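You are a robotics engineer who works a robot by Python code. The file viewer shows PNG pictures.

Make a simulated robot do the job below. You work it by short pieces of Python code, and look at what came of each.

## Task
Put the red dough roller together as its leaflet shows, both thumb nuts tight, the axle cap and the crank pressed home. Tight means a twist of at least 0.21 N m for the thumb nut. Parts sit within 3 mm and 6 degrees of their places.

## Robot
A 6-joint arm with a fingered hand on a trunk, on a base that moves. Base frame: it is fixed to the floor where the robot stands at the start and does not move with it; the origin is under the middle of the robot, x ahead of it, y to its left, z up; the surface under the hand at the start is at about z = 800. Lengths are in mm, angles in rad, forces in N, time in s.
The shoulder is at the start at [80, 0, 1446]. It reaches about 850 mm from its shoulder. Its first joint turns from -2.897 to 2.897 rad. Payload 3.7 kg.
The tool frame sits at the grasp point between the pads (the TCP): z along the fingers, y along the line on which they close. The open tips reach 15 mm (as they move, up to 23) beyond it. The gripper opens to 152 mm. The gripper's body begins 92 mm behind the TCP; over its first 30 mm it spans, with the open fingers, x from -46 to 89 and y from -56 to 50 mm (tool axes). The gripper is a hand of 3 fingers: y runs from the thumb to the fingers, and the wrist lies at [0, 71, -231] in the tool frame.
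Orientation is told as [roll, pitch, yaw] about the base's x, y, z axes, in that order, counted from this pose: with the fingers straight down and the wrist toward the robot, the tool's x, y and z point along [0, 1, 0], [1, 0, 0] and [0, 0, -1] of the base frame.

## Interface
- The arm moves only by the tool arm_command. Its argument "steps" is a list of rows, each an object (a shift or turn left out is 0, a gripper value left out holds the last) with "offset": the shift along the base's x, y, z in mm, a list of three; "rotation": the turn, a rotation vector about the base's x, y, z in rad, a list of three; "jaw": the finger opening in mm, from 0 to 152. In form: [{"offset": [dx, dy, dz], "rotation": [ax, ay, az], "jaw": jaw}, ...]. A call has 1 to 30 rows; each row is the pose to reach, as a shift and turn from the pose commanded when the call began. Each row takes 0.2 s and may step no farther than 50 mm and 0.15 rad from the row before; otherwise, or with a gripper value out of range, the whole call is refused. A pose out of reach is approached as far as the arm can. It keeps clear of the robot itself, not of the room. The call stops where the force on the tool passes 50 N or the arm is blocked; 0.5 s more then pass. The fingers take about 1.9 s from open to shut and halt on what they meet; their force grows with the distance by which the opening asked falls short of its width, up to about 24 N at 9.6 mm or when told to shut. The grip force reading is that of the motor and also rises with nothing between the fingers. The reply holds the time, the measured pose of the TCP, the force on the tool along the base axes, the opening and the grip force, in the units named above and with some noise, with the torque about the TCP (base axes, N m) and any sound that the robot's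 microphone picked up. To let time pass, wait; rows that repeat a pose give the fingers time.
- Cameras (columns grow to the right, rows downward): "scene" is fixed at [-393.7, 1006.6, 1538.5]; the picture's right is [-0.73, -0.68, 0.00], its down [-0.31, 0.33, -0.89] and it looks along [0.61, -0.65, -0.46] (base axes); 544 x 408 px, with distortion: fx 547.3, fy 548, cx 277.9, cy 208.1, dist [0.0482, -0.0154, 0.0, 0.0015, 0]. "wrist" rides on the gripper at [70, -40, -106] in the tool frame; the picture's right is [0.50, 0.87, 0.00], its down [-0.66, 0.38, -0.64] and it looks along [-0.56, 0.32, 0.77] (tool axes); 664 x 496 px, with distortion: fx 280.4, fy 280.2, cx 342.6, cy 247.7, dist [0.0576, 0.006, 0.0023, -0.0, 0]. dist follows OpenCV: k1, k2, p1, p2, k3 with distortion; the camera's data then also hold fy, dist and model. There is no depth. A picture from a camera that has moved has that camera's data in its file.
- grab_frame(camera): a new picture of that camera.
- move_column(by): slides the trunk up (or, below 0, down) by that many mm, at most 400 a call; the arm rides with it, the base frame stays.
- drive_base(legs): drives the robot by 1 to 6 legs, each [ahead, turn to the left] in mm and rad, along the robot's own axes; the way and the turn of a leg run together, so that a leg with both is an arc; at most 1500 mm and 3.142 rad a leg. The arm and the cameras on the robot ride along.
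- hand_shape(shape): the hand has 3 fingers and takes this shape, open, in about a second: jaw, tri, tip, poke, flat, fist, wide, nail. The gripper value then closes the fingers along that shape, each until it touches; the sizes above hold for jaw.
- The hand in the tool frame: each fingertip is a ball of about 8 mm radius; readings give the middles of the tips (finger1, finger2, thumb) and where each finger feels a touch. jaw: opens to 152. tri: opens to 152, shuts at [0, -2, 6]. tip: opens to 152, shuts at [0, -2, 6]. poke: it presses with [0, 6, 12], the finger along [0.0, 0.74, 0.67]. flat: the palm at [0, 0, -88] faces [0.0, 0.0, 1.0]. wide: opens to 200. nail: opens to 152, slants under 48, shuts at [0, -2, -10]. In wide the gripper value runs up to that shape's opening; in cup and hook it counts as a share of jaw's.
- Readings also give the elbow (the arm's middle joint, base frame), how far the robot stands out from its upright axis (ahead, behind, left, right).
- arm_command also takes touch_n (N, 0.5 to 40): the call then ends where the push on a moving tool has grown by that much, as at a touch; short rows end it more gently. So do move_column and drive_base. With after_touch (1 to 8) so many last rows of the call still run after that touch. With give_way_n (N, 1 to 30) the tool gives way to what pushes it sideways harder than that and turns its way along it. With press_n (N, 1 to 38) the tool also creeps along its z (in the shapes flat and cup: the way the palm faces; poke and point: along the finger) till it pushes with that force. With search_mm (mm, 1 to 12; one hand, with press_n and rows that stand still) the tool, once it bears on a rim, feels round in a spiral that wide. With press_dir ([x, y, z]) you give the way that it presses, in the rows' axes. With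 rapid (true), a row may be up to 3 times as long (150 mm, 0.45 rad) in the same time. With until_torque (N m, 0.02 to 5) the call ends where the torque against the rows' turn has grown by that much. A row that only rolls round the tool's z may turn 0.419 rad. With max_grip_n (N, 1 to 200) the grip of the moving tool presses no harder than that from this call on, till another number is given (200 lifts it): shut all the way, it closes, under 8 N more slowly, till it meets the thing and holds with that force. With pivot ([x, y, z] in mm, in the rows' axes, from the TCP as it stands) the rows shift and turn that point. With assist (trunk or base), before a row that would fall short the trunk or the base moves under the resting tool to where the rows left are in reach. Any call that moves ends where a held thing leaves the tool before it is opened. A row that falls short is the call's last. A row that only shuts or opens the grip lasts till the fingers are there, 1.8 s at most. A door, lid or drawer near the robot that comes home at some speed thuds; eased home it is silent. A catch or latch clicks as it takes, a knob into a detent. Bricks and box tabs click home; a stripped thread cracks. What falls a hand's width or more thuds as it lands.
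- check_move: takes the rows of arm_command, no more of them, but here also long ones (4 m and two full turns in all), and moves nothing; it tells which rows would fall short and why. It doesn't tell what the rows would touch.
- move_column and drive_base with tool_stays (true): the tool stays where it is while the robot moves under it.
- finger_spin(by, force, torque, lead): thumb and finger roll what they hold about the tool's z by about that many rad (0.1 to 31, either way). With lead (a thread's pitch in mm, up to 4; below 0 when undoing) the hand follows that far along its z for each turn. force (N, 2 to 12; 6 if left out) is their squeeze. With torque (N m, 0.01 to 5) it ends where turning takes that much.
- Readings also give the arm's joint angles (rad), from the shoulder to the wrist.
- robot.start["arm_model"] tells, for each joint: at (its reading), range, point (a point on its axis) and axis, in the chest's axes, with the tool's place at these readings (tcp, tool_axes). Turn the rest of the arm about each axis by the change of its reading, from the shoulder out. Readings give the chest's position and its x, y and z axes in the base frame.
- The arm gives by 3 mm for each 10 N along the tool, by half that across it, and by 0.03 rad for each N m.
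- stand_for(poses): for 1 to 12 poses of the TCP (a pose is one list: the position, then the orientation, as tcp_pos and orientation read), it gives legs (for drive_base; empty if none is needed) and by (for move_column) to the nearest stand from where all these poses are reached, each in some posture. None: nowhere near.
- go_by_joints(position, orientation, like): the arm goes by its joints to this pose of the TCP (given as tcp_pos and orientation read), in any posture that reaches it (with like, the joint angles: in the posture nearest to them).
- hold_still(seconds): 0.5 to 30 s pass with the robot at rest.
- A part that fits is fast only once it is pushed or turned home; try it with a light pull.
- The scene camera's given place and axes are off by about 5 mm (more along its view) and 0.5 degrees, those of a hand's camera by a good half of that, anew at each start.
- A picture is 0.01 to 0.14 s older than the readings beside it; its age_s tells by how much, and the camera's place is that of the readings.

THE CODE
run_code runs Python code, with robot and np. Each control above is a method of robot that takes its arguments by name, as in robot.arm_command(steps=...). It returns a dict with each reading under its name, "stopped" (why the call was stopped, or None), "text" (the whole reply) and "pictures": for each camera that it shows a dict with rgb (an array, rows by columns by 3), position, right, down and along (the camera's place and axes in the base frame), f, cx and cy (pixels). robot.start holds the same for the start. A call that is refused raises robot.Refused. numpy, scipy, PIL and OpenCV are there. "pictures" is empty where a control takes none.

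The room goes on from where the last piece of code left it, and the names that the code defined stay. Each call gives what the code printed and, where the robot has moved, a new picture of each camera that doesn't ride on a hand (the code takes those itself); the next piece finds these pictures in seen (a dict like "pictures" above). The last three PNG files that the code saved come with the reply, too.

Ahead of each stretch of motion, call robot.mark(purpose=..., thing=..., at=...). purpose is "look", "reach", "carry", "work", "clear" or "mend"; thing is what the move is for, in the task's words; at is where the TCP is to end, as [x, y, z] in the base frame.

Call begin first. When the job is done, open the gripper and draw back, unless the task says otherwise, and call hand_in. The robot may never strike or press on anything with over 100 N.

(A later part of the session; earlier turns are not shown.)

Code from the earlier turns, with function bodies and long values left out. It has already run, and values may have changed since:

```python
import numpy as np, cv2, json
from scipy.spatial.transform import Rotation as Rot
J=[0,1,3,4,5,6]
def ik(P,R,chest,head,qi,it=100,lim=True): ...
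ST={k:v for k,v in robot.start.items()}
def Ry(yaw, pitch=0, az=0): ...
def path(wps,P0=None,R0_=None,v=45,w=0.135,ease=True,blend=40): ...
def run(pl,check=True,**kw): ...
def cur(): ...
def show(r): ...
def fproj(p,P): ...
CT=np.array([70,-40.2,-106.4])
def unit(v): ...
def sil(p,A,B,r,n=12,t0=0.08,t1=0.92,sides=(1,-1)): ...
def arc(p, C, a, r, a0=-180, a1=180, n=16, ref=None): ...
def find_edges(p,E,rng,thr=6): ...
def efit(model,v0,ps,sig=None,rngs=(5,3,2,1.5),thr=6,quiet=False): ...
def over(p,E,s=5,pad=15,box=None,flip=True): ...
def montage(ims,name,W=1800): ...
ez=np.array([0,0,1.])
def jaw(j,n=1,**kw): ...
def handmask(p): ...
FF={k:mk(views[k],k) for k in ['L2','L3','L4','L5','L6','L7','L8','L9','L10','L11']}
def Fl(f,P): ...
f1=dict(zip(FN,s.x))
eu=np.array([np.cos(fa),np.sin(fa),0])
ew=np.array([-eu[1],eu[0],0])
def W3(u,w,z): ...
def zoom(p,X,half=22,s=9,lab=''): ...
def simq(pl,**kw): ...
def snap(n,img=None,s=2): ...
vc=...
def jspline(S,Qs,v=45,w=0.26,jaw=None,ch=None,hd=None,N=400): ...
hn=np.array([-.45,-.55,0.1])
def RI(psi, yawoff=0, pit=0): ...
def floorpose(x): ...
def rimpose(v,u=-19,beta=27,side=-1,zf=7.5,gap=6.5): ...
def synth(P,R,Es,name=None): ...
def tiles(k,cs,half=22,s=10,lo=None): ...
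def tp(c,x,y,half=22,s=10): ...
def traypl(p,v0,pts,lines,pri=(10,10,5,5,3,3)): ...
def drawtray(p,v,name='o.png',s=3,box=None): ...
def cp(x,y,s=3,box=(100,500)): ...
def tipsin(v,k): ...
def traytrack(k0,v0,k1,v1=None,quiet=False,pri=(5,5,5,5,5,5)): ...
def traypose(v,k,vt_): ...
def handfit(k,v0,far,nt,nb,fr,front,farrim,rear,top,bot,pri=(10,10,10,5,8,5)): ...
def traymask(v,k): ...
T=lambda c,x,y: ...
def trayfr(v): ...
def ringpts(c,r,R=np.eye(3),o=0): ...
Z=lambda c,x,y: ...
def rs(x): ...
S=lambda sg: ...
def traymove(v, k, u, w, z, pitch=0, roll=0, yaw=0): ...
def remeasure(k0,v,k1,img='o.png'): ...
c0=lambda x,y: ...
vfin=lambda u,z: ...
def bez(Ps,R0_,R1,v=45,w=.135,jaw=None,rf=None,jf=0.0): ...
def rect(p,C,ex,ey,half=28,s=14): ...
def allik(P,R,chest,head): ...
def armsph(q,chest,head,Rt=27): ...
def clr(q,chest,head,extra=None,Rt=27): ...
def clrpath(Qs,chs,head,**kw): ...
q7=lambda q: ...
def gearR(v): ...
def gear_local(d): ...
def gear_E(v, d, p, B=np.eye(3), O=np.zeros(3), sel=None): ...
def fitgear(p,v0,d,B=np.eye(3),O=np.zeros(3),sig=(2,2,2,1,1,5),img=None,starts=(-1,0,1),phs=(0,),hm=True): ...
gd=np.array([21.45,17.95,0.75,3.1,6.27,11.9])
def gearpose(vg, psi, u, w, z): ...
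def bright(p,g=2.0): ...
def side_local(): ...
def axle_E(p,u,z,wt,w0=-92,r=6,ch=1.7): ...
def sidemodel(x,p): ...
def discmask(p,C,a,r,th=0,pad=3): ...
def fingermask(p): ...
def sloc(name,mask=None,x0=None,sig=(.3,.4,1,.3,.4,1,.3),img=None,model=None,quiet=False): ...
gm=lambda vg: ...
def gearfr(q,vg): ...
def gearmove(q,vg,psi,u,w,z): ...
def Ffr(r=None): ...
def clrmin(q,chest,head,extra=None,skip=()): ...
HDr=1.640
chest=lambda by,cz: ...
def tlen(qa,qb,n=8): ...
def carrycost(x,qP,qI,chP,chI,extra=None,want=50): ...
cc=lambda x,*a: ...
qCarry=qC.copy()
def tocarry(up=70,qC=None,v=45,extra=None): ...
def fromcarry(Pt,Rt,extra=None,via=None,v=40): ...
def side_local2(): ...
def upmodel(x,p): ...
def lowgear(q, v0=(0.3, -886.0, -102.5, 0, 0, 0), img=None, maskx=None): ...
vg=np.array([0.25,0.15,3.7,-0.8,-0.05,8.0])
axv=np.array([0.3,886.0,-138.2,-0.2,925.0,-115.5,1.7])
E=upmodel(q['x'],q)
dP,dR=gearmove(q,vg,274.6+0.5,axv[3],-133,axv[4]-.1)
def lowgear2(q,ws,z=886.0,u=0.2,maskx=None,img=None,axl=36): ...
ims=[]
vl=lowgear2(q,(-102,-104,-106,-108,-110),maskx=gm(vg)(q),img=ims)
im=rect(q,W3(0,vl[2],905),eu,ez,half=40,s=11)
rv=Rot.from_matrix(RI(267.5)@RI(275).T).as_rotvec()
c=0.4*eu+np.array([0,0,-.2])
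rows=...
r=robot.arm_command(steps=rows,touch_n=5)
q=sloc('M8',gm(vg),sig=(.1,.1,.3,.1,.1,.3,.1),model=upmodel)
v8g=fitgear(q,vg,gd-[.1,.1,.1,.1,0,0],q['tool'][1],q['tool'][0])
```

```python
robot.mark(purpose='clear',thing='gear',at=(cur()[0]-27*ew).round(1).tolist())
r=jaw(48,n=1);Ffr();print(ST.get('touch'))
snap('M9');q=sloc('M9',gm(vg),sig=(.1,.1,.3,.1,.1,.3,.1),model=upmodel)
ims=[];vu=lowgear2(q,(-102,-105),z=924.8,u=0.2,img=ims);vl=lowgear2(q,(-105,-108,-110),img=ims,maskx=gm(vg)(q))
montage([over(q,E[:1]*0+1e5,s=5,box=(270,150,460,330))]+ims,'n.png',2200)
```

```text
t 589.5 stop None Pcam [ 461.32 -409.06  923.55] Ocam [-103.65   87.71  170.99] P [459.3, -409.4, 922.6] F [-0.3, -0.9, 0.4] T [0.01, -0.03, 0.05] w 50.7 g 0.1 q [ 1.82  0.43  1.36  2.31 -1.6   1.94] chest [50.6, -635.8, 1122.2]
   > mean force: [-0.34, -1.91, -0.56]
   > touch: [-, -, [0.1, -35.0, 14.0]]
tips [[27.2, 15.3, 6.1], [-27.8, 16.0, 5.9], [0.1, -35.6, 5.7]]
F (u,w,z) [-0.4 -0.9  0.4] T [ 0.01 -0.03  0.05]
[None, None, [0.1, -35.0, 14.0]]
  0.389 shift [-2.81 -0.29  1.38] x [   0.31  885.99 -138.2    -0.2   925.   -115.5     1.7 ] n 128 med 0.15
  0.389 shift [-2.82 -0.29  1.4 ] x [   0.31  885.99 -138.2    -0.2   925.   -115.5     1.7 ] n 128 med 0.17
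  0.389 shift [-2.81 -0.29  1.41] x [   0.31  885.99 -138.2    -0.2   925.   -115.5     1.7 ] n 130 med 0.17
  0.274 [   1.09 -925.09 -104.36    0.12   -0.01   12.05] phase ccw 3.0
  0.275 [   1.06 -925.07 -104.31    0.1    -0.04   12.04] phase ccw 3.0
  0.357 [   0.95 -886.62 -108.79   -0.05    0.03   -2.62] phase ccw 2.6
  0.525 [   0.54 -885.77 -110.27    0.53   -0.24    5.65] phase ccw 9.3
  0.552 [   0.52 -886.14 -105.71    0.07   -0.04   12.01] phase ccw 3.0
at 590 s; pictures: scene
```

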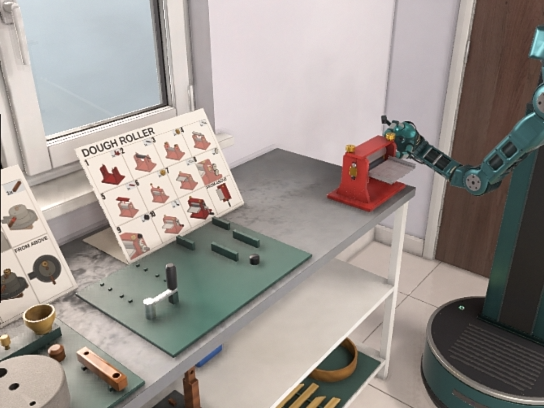

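View /workdir/runs/start0/n.png

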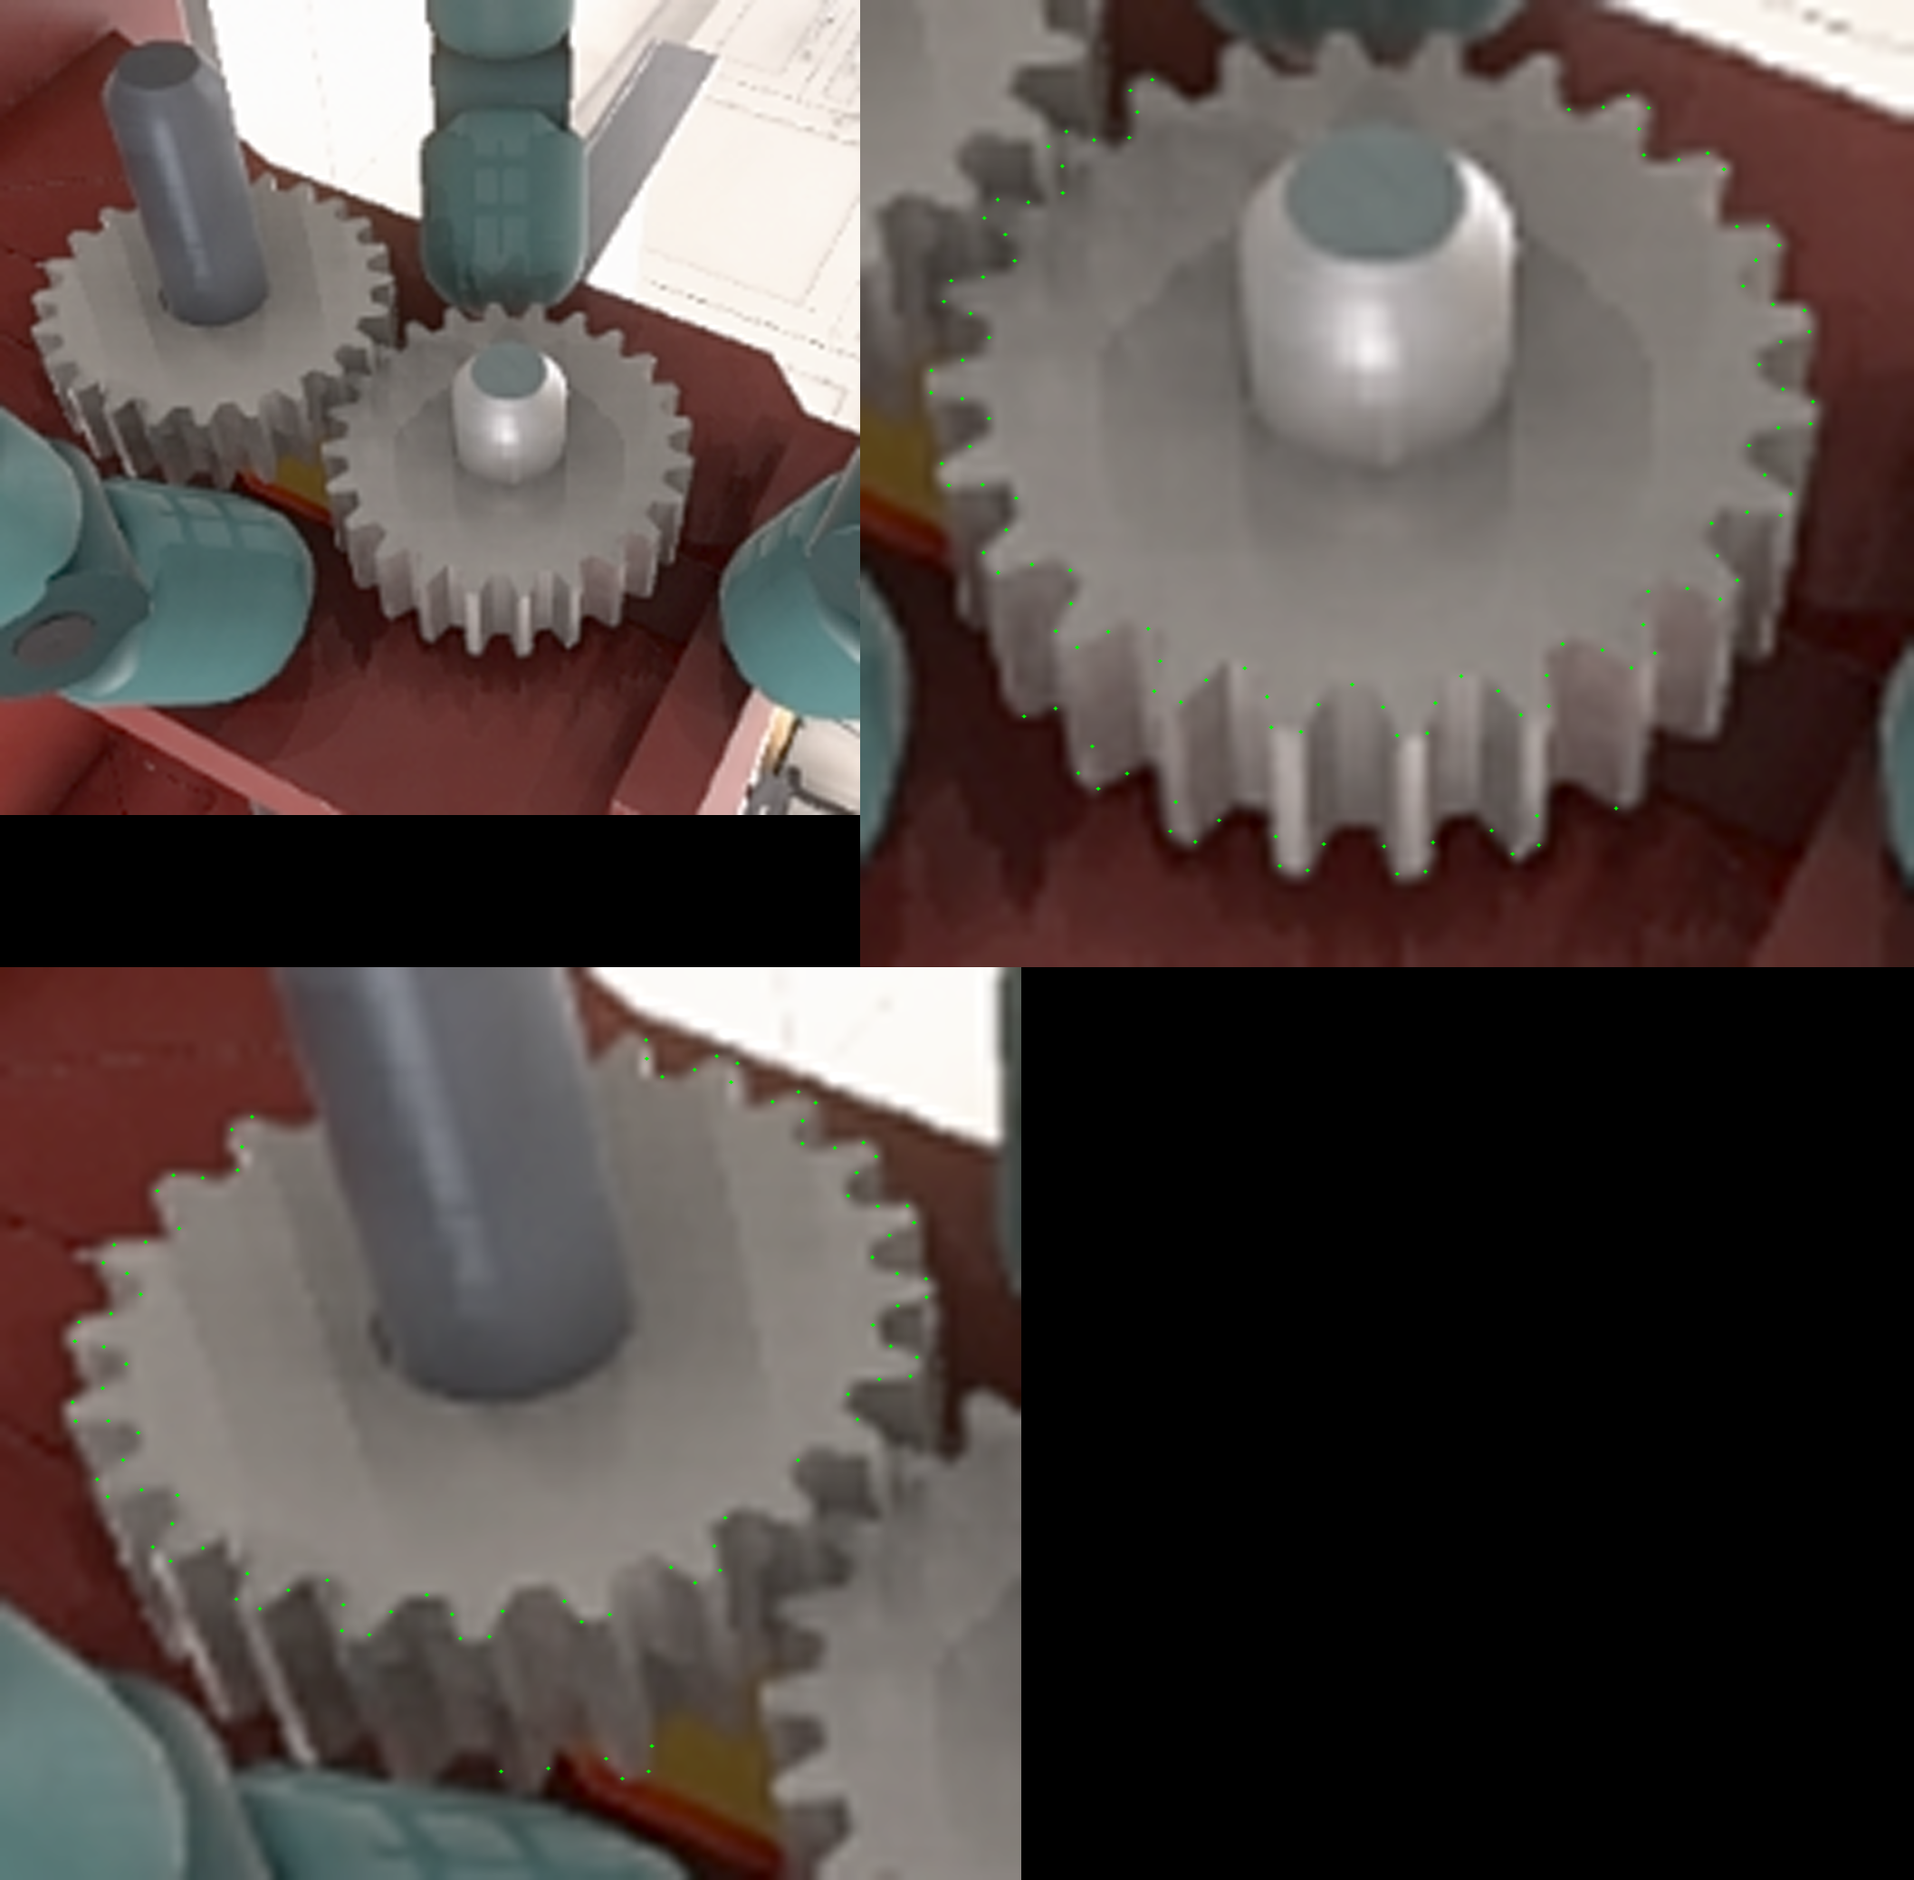

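```python
P,R=q['tool'];c=Fl(f1,P)[0];print(c)
du=0.3-(c[0]+(R@hn)@eu);dzz=886.0-(c[2]+(R@hn)[2]);print(du,dzz)
rv=Rot.from_matrix(RI(264)@R.T).as_rotvec()
W=[(-8,0,48),(-20,.03,44),(-28,.2,38),(-29,.52,32),(-29,.8,30),(-28,.97,22),(-25,1,18),(-23,1,18)]
rows=[{'offset':(ew*w+f_*(du*eu+dzz*ez)).tolist(),'rotation':(rv*f_).tolist(),'jaw':j} for w,f_,j in W]
print(robot.check_move(steps=rows)['text'][:300])
robot.mark(purpose='mend',thing='lower gear',at=W3(0,-117.5,886).round(1).tolist())
r=robot.arm_command(steps=rows);show(r);Ffr();print(ST['fingertips'])
snap('M10');q=sloc('M10',None,sig=(.1,.1,.3,.1,.1,.3,.1),model=sidemodel);print(Fl(f1,q['tool'][0]+q['tool'][1]@hn))
montage([over(q,E[:1]*0+1e5,s=5,box=(230,120,460,330))],'o.png')
```

```text
[   1.15 -105.43  924.68]
-0.4240122626123311 -39.250388823136745
every row is in reach
fingertips at the last pose, as now bent (base frame): [[486.0, -425.0, 865.0], [431.0, -429.0, 871.0], [464.0, -427.0, 920.0]]
t 591.6 stop None Pcam [ 460.4  -432.75  885.15] Ocam [ -90.07   83.76 -175.55] P [460.4, -434.0, 883.7] F [-0.9, 0.6, 0.0] T [0.0, 0.01, 0.04] w 20.7 g 0.9 q [ 1.88  0.43  1.22  2.29 -1.7   1.93] chest [50.7, -635.7, 1122.2]
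F (u,w,z) [-0.9  0.7  0. ] T [0.   0.01 0.04]
[[16.9, 9.4, 6.4], [-14.5, 8.9, 5.3], [0.6, -17.2, 6.0]]
  0.352 shift [-1.47 -0.24  1.58] x [   0.29  886.08 -138.2    -0.06  924.92 -114.7     1.85] n 179 med 0.22
  0.354 shift [-1.48 -0.2   1.54] x [   0.29  886.08 -138.2    -0.08  924.93 -114.88    1.76] n 176 med 0.20
  0.354 shift [-1.49 -0.18  1.54] x [   0.29  886.08 -138.2    -0.09  924.94 -114.92    1.81] n 176 med 0.21
[[  -0.49 -128.97  886.84]]
at 592 s; pictures: scene, o.png
```

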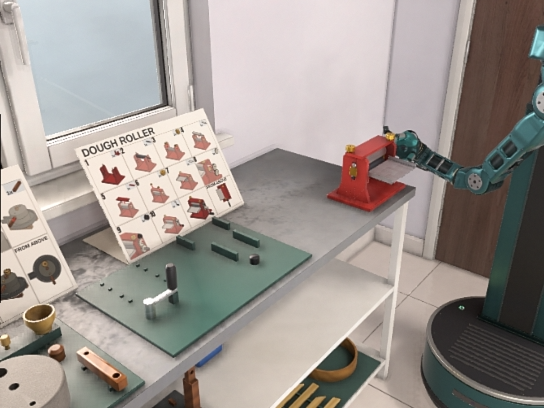

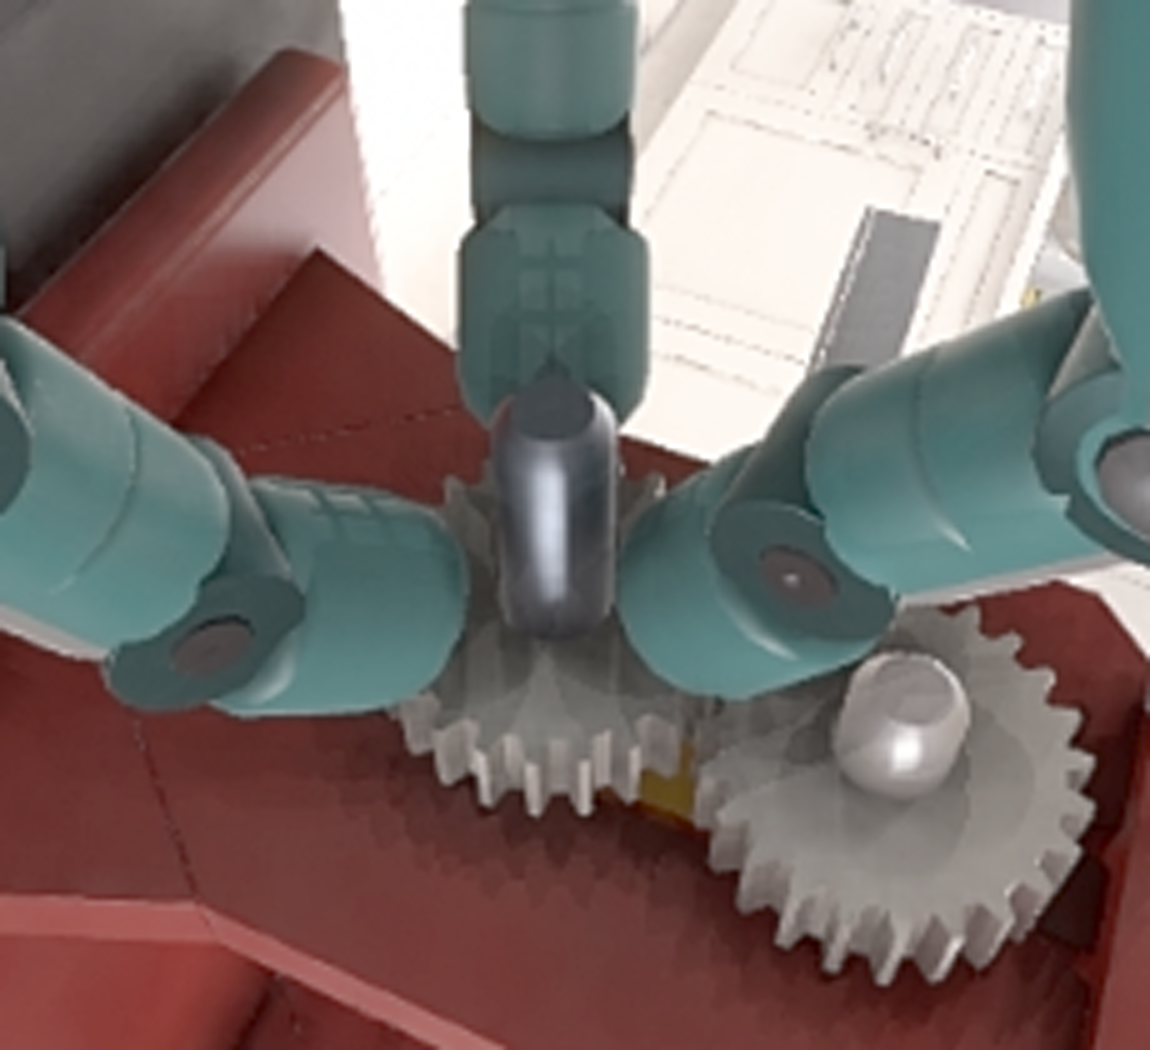

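```python
rows=[{'offset':(ew*d+0.6*eu+[0,0,-.6]).tolist()} for d in(3,6,8,10,12,13.5,15)]
r=robot.arm_command(steps=rows,touch_n=4);show(r);Ffr();print(ST['fingertips'])
snap('M11');q=sloc('M11',None,sig=(.1,.1,.3,.1,.1,.3,.1),model=sidemodel);print(Fl(f1,q['tool'][0]+q['tool'][1]@hn))
ims=[];vu=lowgear2(q,(-102,-105),z=924.8,u=0.2,img=ims)
montage([over(q,E[:1]*0+1e5,s=6,box=(230,140,420,310))],'o2.png')
```

```text
t 593.7 stop stopped in row 7: the force on the tool changed by as much as was asked; the commanded pose now lies on the row's line, as far along as the tool got Pcam [ 460.09 -420.57  883.45] Ocam [ -90.07   83.77 -175.61] P [459.4, -421.6, 884.6] F [0.5, -0.9, 0.1] T [0.01, -0.01, -0.01] w 17.7 g 0.1 q [ 1.86  0.42  1.24  2.28 -1.68  1.92] chest [50.8, -636.1, 1122.2]
   > touch: [-, [-13.4, 7.0, 16.1], [1.7, -18.9, 15.8]]
   > stopped in row 7: the force on the tool changed by as much as was asked; the commanded pose now lies on the row's line, as far along as the tool got
F (u,w,z) [ 0.4 -0.9  0.1] T [ 0.01 -0.01 -0.01]
[[14.1, 8.0, 6.5], [-15.2, 9.1, 6.1], [0.6, -17.2, 6.0]]
  0.386 shift [-1.36 -1.06  2.3 ] x [   0.34  885.88 -138.2    -0.13  925.01 -115.03    1.82] n 159 med 0.21
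  0.389 shift [-1.23 -1.19  2.07] x [   0.29  886.05 -138.2    -0.21  924.97 -115.45    1.68] n 160 med 0.22
  0.390 shift [-1.23 -1.19  2.08] x [   0.29  886.05 -138.2    -0.2   924.96 -115.4     1.68] n 159 med 0.21
[[   0.11 -117.65  885.83]]
  0.404 [   1.12 -924.7  -104.47   -0.05   -0.2    11.84] phase ccw 3.2
  0.406 [   1.16 -924.7  -104.53   -0.08   -0.19   11.83] phase ccw 3.2
at 594 s; pictures: scene, o2.png
```

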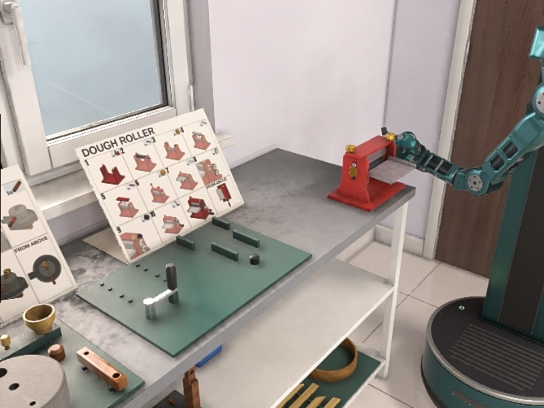

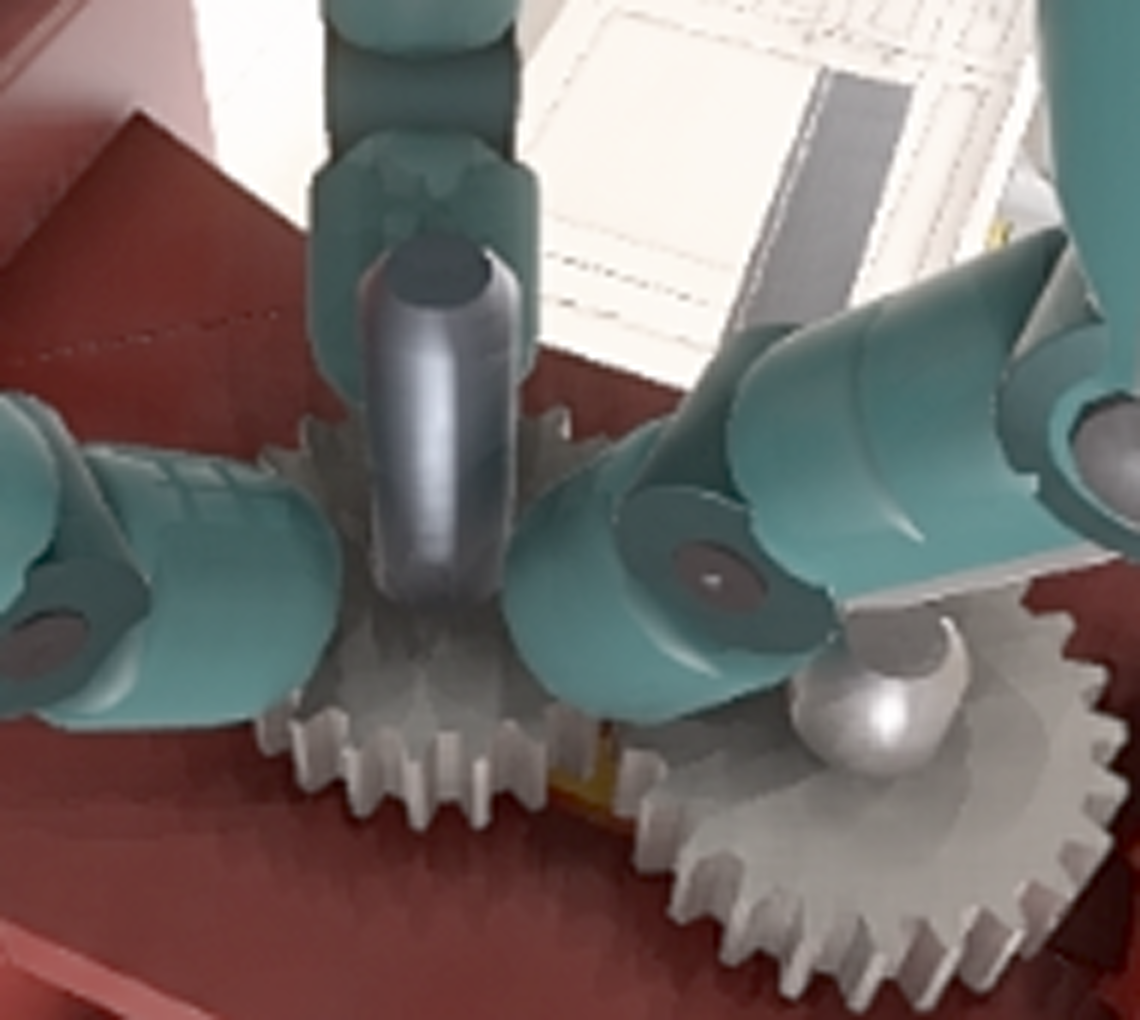

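```python
P,R=cur()
robot.mark(purpose='clear',thing='gears',at=(P-50*ew+12*ez+8*eu).round(1).tolist())
rows=[{'offset':(-ew*d+z*ez+u*eu).tolist(),'jaw':j} for d,z,u,j in((5,0,0,19),(17,0,0,23),(32,1,0,34),(44,6,3,40),(50,12,8,40))]
r=robot.arm_command(steps=rows);show(r)
snap('M12');q=sloc('M12',None,sig=(.1,.1,.3,.1,.1,.3,.1),model=sidemodel);print(Fl(f1,q['tool'][0]))
ims=[];vu=lowgear2(q,(-102,-105),z=924.8,u=0.2,img=ims);vl=lowgear2(q,(-102,-105,-108),img=ims)
montage([over(q,E[:1]*0+1e5,s=7,box=(260,110,430,270))],'o3.png')
```

```text
t 595.1 stop None Pcam [ 471.84 -470.63  898.33] Ocam [ -89.6    83.71 -175.13] P [471.5, -471.6, 895.4] F [0.0, -0.3, 0.1] T [-0.01, 0.02, 0.0] w 39.4 g 0.0 q [ 1.96  0.51  1.14  2.3  -1.76  1.97] chest [50.8, -635.8, 1122.2]
  0.318 shift [-1.88 -0.29  0.75] x [   0.32  885.99 -137.99   -0.22  924.99 -115.5     1.67] n 191 med 0.24
  0.318 shift [-1.84 -0.31  0.59] x [   0.29  886.02 -138.06   -0.22  924.97 -115.5     1.68] n 192 med 0.23
  0.320 shift [-1.84 -0.31  0.59] x [   0.29  886.02 -138.07   -0.22  924.97 -115.5     1.68] n 192 med 0.23
[[   8.15 -167.73  898.57]]
  0.287 [   1.39 -924.89 -105.27   -0.01   -0.18   -3.31] phase ccw 3.3
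  0.289 [   1.47 -924.9  -105.47   -0.08   -0.19   11.67] phase ccw 3.3
  0.331 [   1.2  -886.47 -104.35    0.      0.04   11.13] phase ccw 3.9
  0.334 [   1.06 -886.42 -104.07    0.02   -0.12   -3.76] phase ccw 3.8
  0.542 [   0.9  -885.51 -107.28    0.09    0.02    3.97] phase ccw 11.0
at 595 s; pictures: scene, o3.png
```

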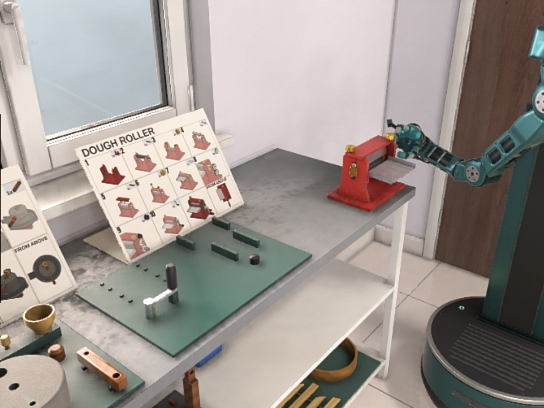

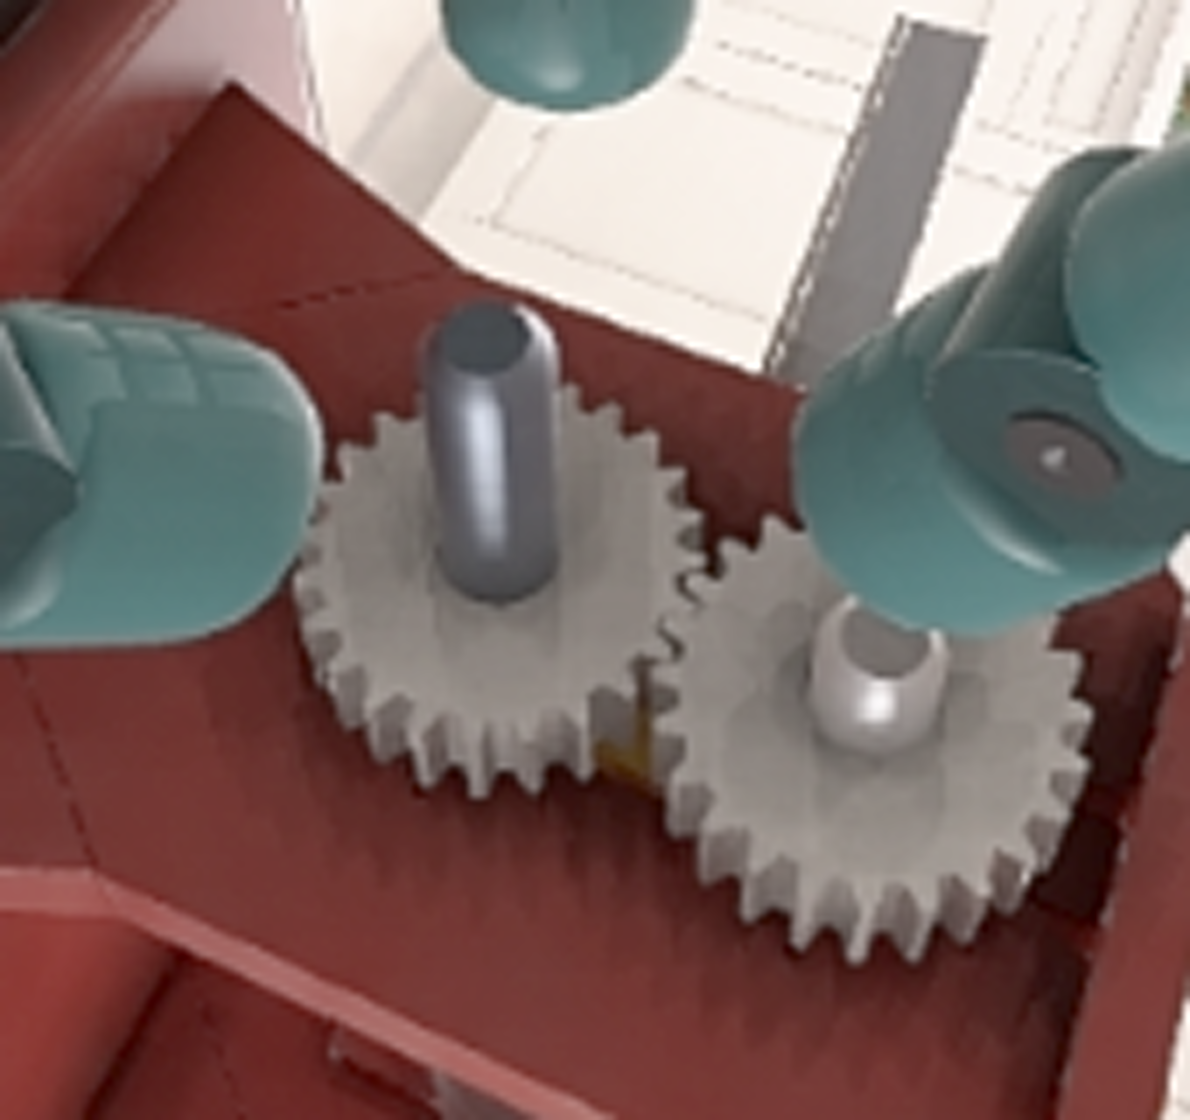

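```python
im=rect(FF['M1'],[440,215,831],[1,0,0],[0,1,0],half=90,s=5);im2=rect(FF['L0'],[440,215,831],[1,0,0],[0,1,0],half=90,s=5)
for i_ in(im,im2):
    for x in range(360,531,20): cv2.line(i_,((x-350)*5,0),((x-350)*5,12),(255,255,0),1);cv2.putText(i_,str(x),((x-350)*5-12,26),0,.4,(255,255,0),1)
    for y in range(140,301,20): cv2.line(i_,(0,(305-y)*5),(12,(305-y)*5),(255,255,0),1);cv2.putText(i_,str(y),(14,(305-y)*5+4),0,.4,(255,255,0),1)
montage([im,im2],'o4.png',1900); print(vc)
```

```text
[417.25 215.73 824.38  12.23 807.42]
at 595 s; pictures: o4.png
```

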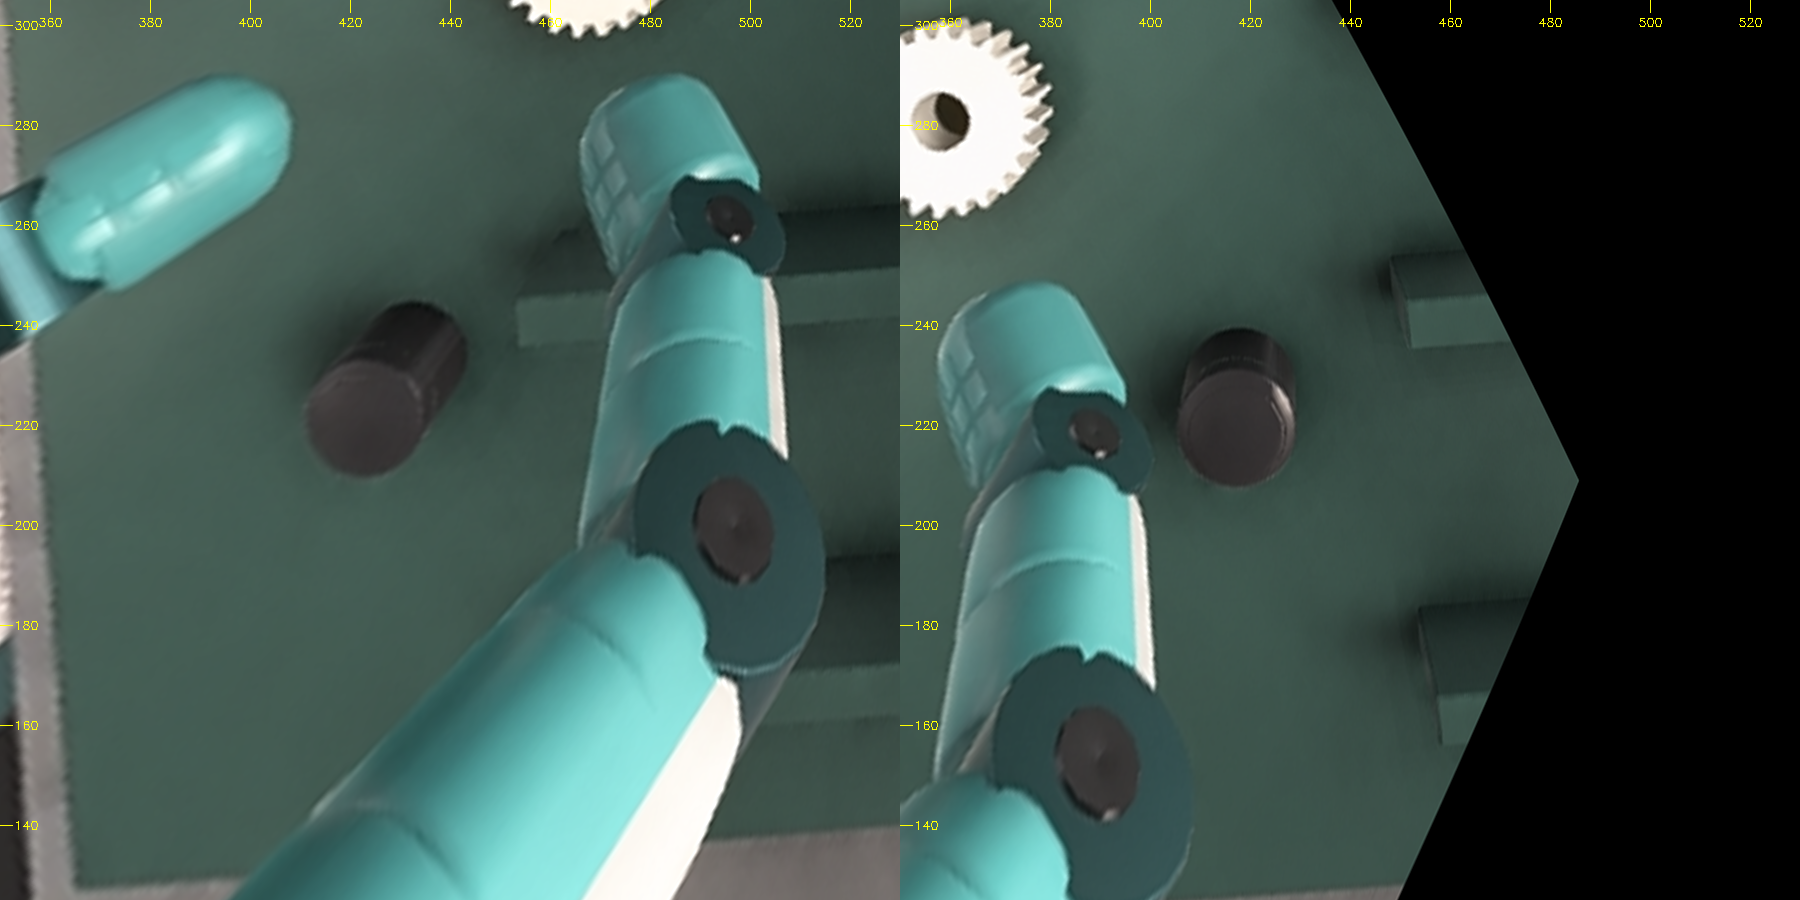

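```python
ch=np.array(ST['chest position']);hd=ST['robot x, y, heading'][2];P,R=cur();qn=ik(P,R,ch,hd,np.array(ST['joint angles']))[0];print(ST['robot x, y, heading'])
plA=jspline([0,1],[qn,qCarry],v=45,w=.135,jaw=40);o=simq(plA);clrpath([x[0] for x in o],ch,hd,Rt=28);print([Fl(f1,p[0])[0].round().tolist() for p in plA])
CP=np.array([417.5,215.6,825.5])
for by in(-320,-290,-260):
    c=chest(by,1122);qT=allik(CP+[0,0,55],Ry(-88),c,HDr)[0];qG=allik(CP,Ry(-88),c,HDr)[0];print(by,qT[J],qG[J],'len',tlen(qCarry,qT));clrpath([qCarry+(qT-qCarry)*t for t in np.linspace(0,1,14)]+[qG],c,HDr)
```

```text
[48.7, -631.9, 1.633]
max err 0.0 qmin [ 1.81  0.56  0.69  1.72 -1.76  1.99] qmax [ 1.95  1.35  1.12  2.26 -1.75  2.12] elbow zmin [ 247. -621.  852.]
{'frame': (41, 1, 81), 'tray': (76, 0, 81), 'plate': (81, 0, 18), 'table': (73, 0, 21), 'axles': (5, 0, 81), 'gears': (22, 0, 81)}
[[22.0, -167.0, 906.0], [45.0, -165.0, 922.0], [75.0, -161.0, 949.0], [100.0, -158.0, 979.0], [121.0, -153.0, 1014.0], [137.0, -149.0, 1051.0], [145.0, -146.0, 1076.0], [148.0, -144.0, 1087.0]]
-320 [ 0.87  1.09  1.07  0.5  -1.64  2.47] [ 0.87  1.    1.04  0.5  -1.54  2.42] len 9.665473082177083
{'frame': (25, 4, 7), 'tray': (81, 4, 7), 'plate': (166, 6, 7), 'table': (-11, 14, 81), 'axles': (137, 0, 7), 'gears': (119, 0, 7)}
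-290 [ 0.92  1.03  1.22  0.53 -1.73  2.48] [ 0.92  0.94  1.19  0.52 -1.63  2.42] len 9.117516860832104
{'frame': (27, 3, 7), 'tray': (84, 3, 7), 'plate': (163, 6, 7), 'table': (-11, 14, 81), 'axles': (153, 0, 10), 'gears': (137, 0, 7)}
-260 [ 0.96  0.98  1.34  0.56 -1.81  2.49] [ 0.96  0.88  1.31  0.55 -1.7   2.42] len 8.595101676793778
{'frame': (32, 3, 7), 'tray': (89, 3, 7), 'plate': (164, 6, 7), 'table': (-11, 14, 81), 'axles': (171, 0, 10), 'gears': (157, 0, 10)}
at 595 s; pictures: none, as the robot has not moved
```

```python
robot.mark(purpose='reach',thing='axle cap',at=CP.tolist())
r=run(plA)
r=robot.drive_base(legs=[[334,0.018]]);show(r);print(r['robot x, y, heading'])
ch=np.array(ST['chest position']);hd=ST['robot x, y, heading'][2];P,R=cur();qn=ik(P,R,ch,hd,np.array(ST['joint angles']))[0]
tg=CP+[0,0,48];qT=min(allik(tg,Ry(-88),ch,hd),key=lambda q:np.abs(q-qn).sum());qV=(qn+qT)/2+q7([-.05,.1,-.08,0,0,0])
pl=jspline([0,.5,1],[qn,qV,qT],v=45,w=.135,jaw=40);pl[-1]=(tg,Ry(-88),40);o=simq(pl);Q=[x[0] for x in o];clrpath(Q,ch,hd,Rt=28)
if min(clrmin(q_,ch,hd,skip=('table',)) for q_ in Q)>30 and not r['stopped']:
    r=run(pl);N0=snap('N0','w.png')
```

```text
t 597.2 stop None Pcam [ 606.41 -435.04 1084.63] Ocam [ -5.11  52.44 -90.94] P [607.9, -436.7, 1084.5] F [0.9, 0.2, 0.3] T [0.01, -0.02, 0.01] w 39.5 g 0.1 q [ 1.82  1.34  0.71  1.72 -1.76  2.13] chest [50.8, -635.7, 1122.2]
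t 599.7 stop None Pcam [ 581.95  -93.42 1084.44] Ocam [ -5.18  52.59 -90.19] P [582.3, -93.0, 1083.8] F [0.2, -0.7, -0.3] T [0.0, 0.01, 0.0] w 39.5 g 0.1 q [ 1.82  1.34  0.72  1.72 -1.76  2.13] chest [28.7, -300.4, 1121.9]
[26.8, -300.7, 1.645]
max err 0.0 qmin [ 0.9   1.02  0.73  0.51 -1.75  2.14] qmax [ 1.78  1.33  1.19  1.69 -1.7   2.48] elbow zmin [251. -11. 975.]
{'frame': (38, 2, 7), 'tray': (97, 2, 7), 'plate': (189, 4, 7), 'table': (36, 11, 81), 'axles': (148, 0, 7), 'gears': (132, 0, 7)}
t 602.7 stop None Pcam [414.41 214.38 872.33] Ocam [ -0.09  -0.17 -87.85] P [412.8, 214.4, 872.2] F [-0.4, -0.3, 0.3] T [0.02, 0.02, 0.0] w 39.5 g 0.0 q [ 0.9   1.02  1.2   0.52 -1.7   2.49] chest [28.6, -300.9, 1121.9]
at 603 s; pictures: scene, w.png
```

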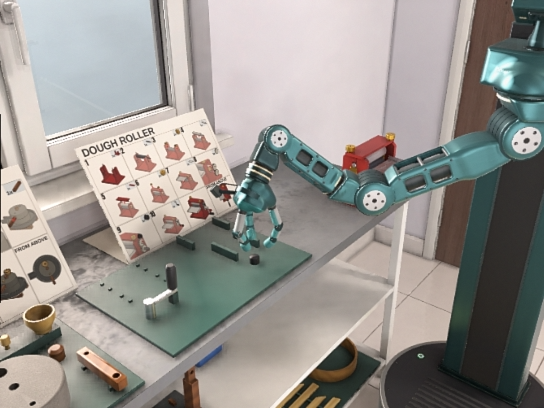

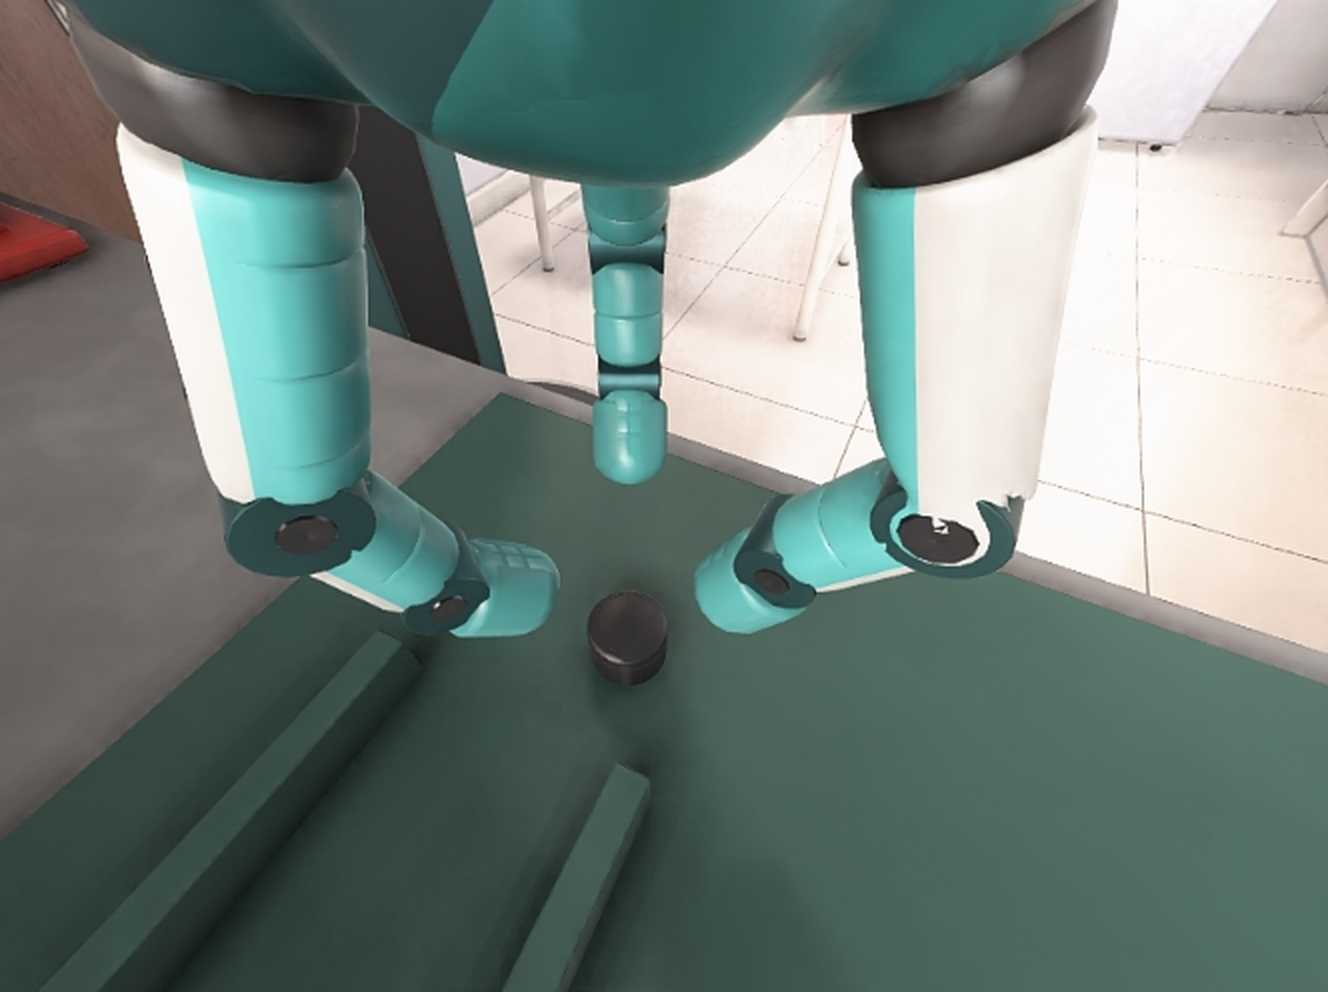

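```python
def cap_E(C,a,r,h,p,ch=1.0):
    # C: centre of the closed top; a: axis toward the opening
    return np.vstack([arc(p,C+a*ch*.5,a,r-ch*.4,110,250,11),sil(p,C+a*(ch+.5),C+a*(h-1),r,6,.05,.95),arc(p,C+a*h,a,r,-70,70,11)])
pb=bright(N0,1.5)
m=lambda x,p:cap_E(np.array([x[0],x[1],x[2]]),-ez,x[3],x[4],p)
x=efit(m,[417.4,215.7,824.3,12.3,16],[dict(pb,mask=None)],[3,3,.7,.5,1],rngs=(4,2,1.5,1),thr=3);capN=x
montage([over(pb,m(x,pb),s=14,pad=8),zoom(pb,[x[0],x[1],818],half=30,s=14)],'o5.png')
```

```text
fit [417.96 214.29 824.37  12.51  16.64] 
  sd [0.3  0.22 0.69 0.07 0.39] n 34 med px 0.12 inl 0.97
at 603 s; pictures: o5.png
```

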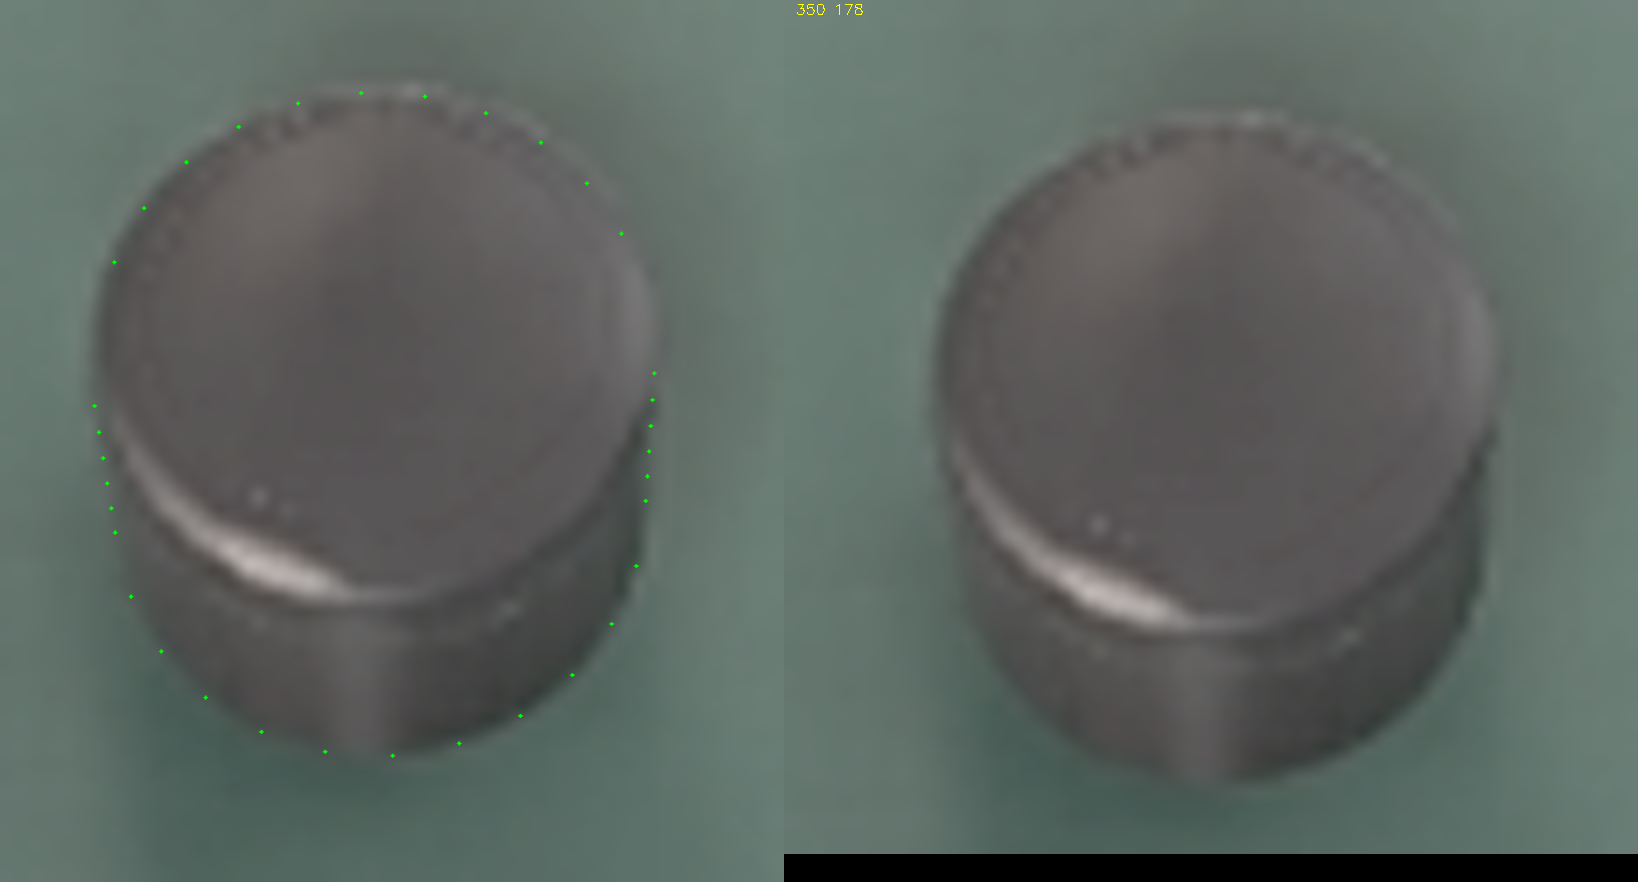

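```python
Rg=Ry(-88);tg=np.array([418.0,214.3,829.0])
r=run(path([(tg,Rg,36)],v=18))
N1=snap('N1');pb=bright(N1,1.5);pb['mask']=handmask(N1)
def fitcap(p,v0,r=12.5,h=16.5,sig=(2,2,2,1,1),img=None,starts=(-1.5,0,1.5)):
    P,R=p['tool'];m=lambda x,p:cap_E(P+R@x[:3],R@Rot.from_rotvec(np.radians([x[3],x[4],0])).as_matrix()[:,2],r,h,p);res=[];dv=unit(np.array(v0[:3])-CT)
    for s in starts:
        v=efit(m,np.array(v0,float)+np.r_[dv*s,0,0],[p],sig,rngs=(3,2,1.5,1),thr=3,quiet=True);E=m(v,p);uv,n,ok=find_edges(p,E,1,3);dd=np.abs(((uv-fproj(p,E[:,:3]))*n).sum(1));res.append((np.mean(np.where(ok,np.minimum(dd,.7),.7)),v,E[ok]))
    res.sort(key=lambda x:x[0])
    for c,v,E in res: print('  %.3f'%c,v,len(E))
    if img: montage([over(p,res[0][2],s=12,pad=18)],img)
    return res[0][1]
P,R=N1['tool'];vcap=fitcap(pb,np.r_[R.T@(capN[:3]-P),0,0],sig=(2,2,1,.1,.1),img='o6.png')
```

```text
t 603.9 stop None Pcam [420.45 214.73 828.3 ] Ocam [ -0.25  -0.14 -87.93] P [420.5, 214.4, 826.9] F [0.4, -0.5, 0.2] T [0.01, 0.02, -0.02] w 35.8 g 0.0 q [ 0.91  0.96  1.14  0.52 -1.61  2.43] chest [28.7, -300.8, 1121.9]
  0.332 [-2.27 -0.1   3.66  0.    0.  ] 31
  0.332 [-2.45  0.05  4.05  0.01  0.01] 31
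  0.385 [-2.03 -0.32  3.14  0.    0.  ] 28
at 604 s; pictures: scene, o6.png
```

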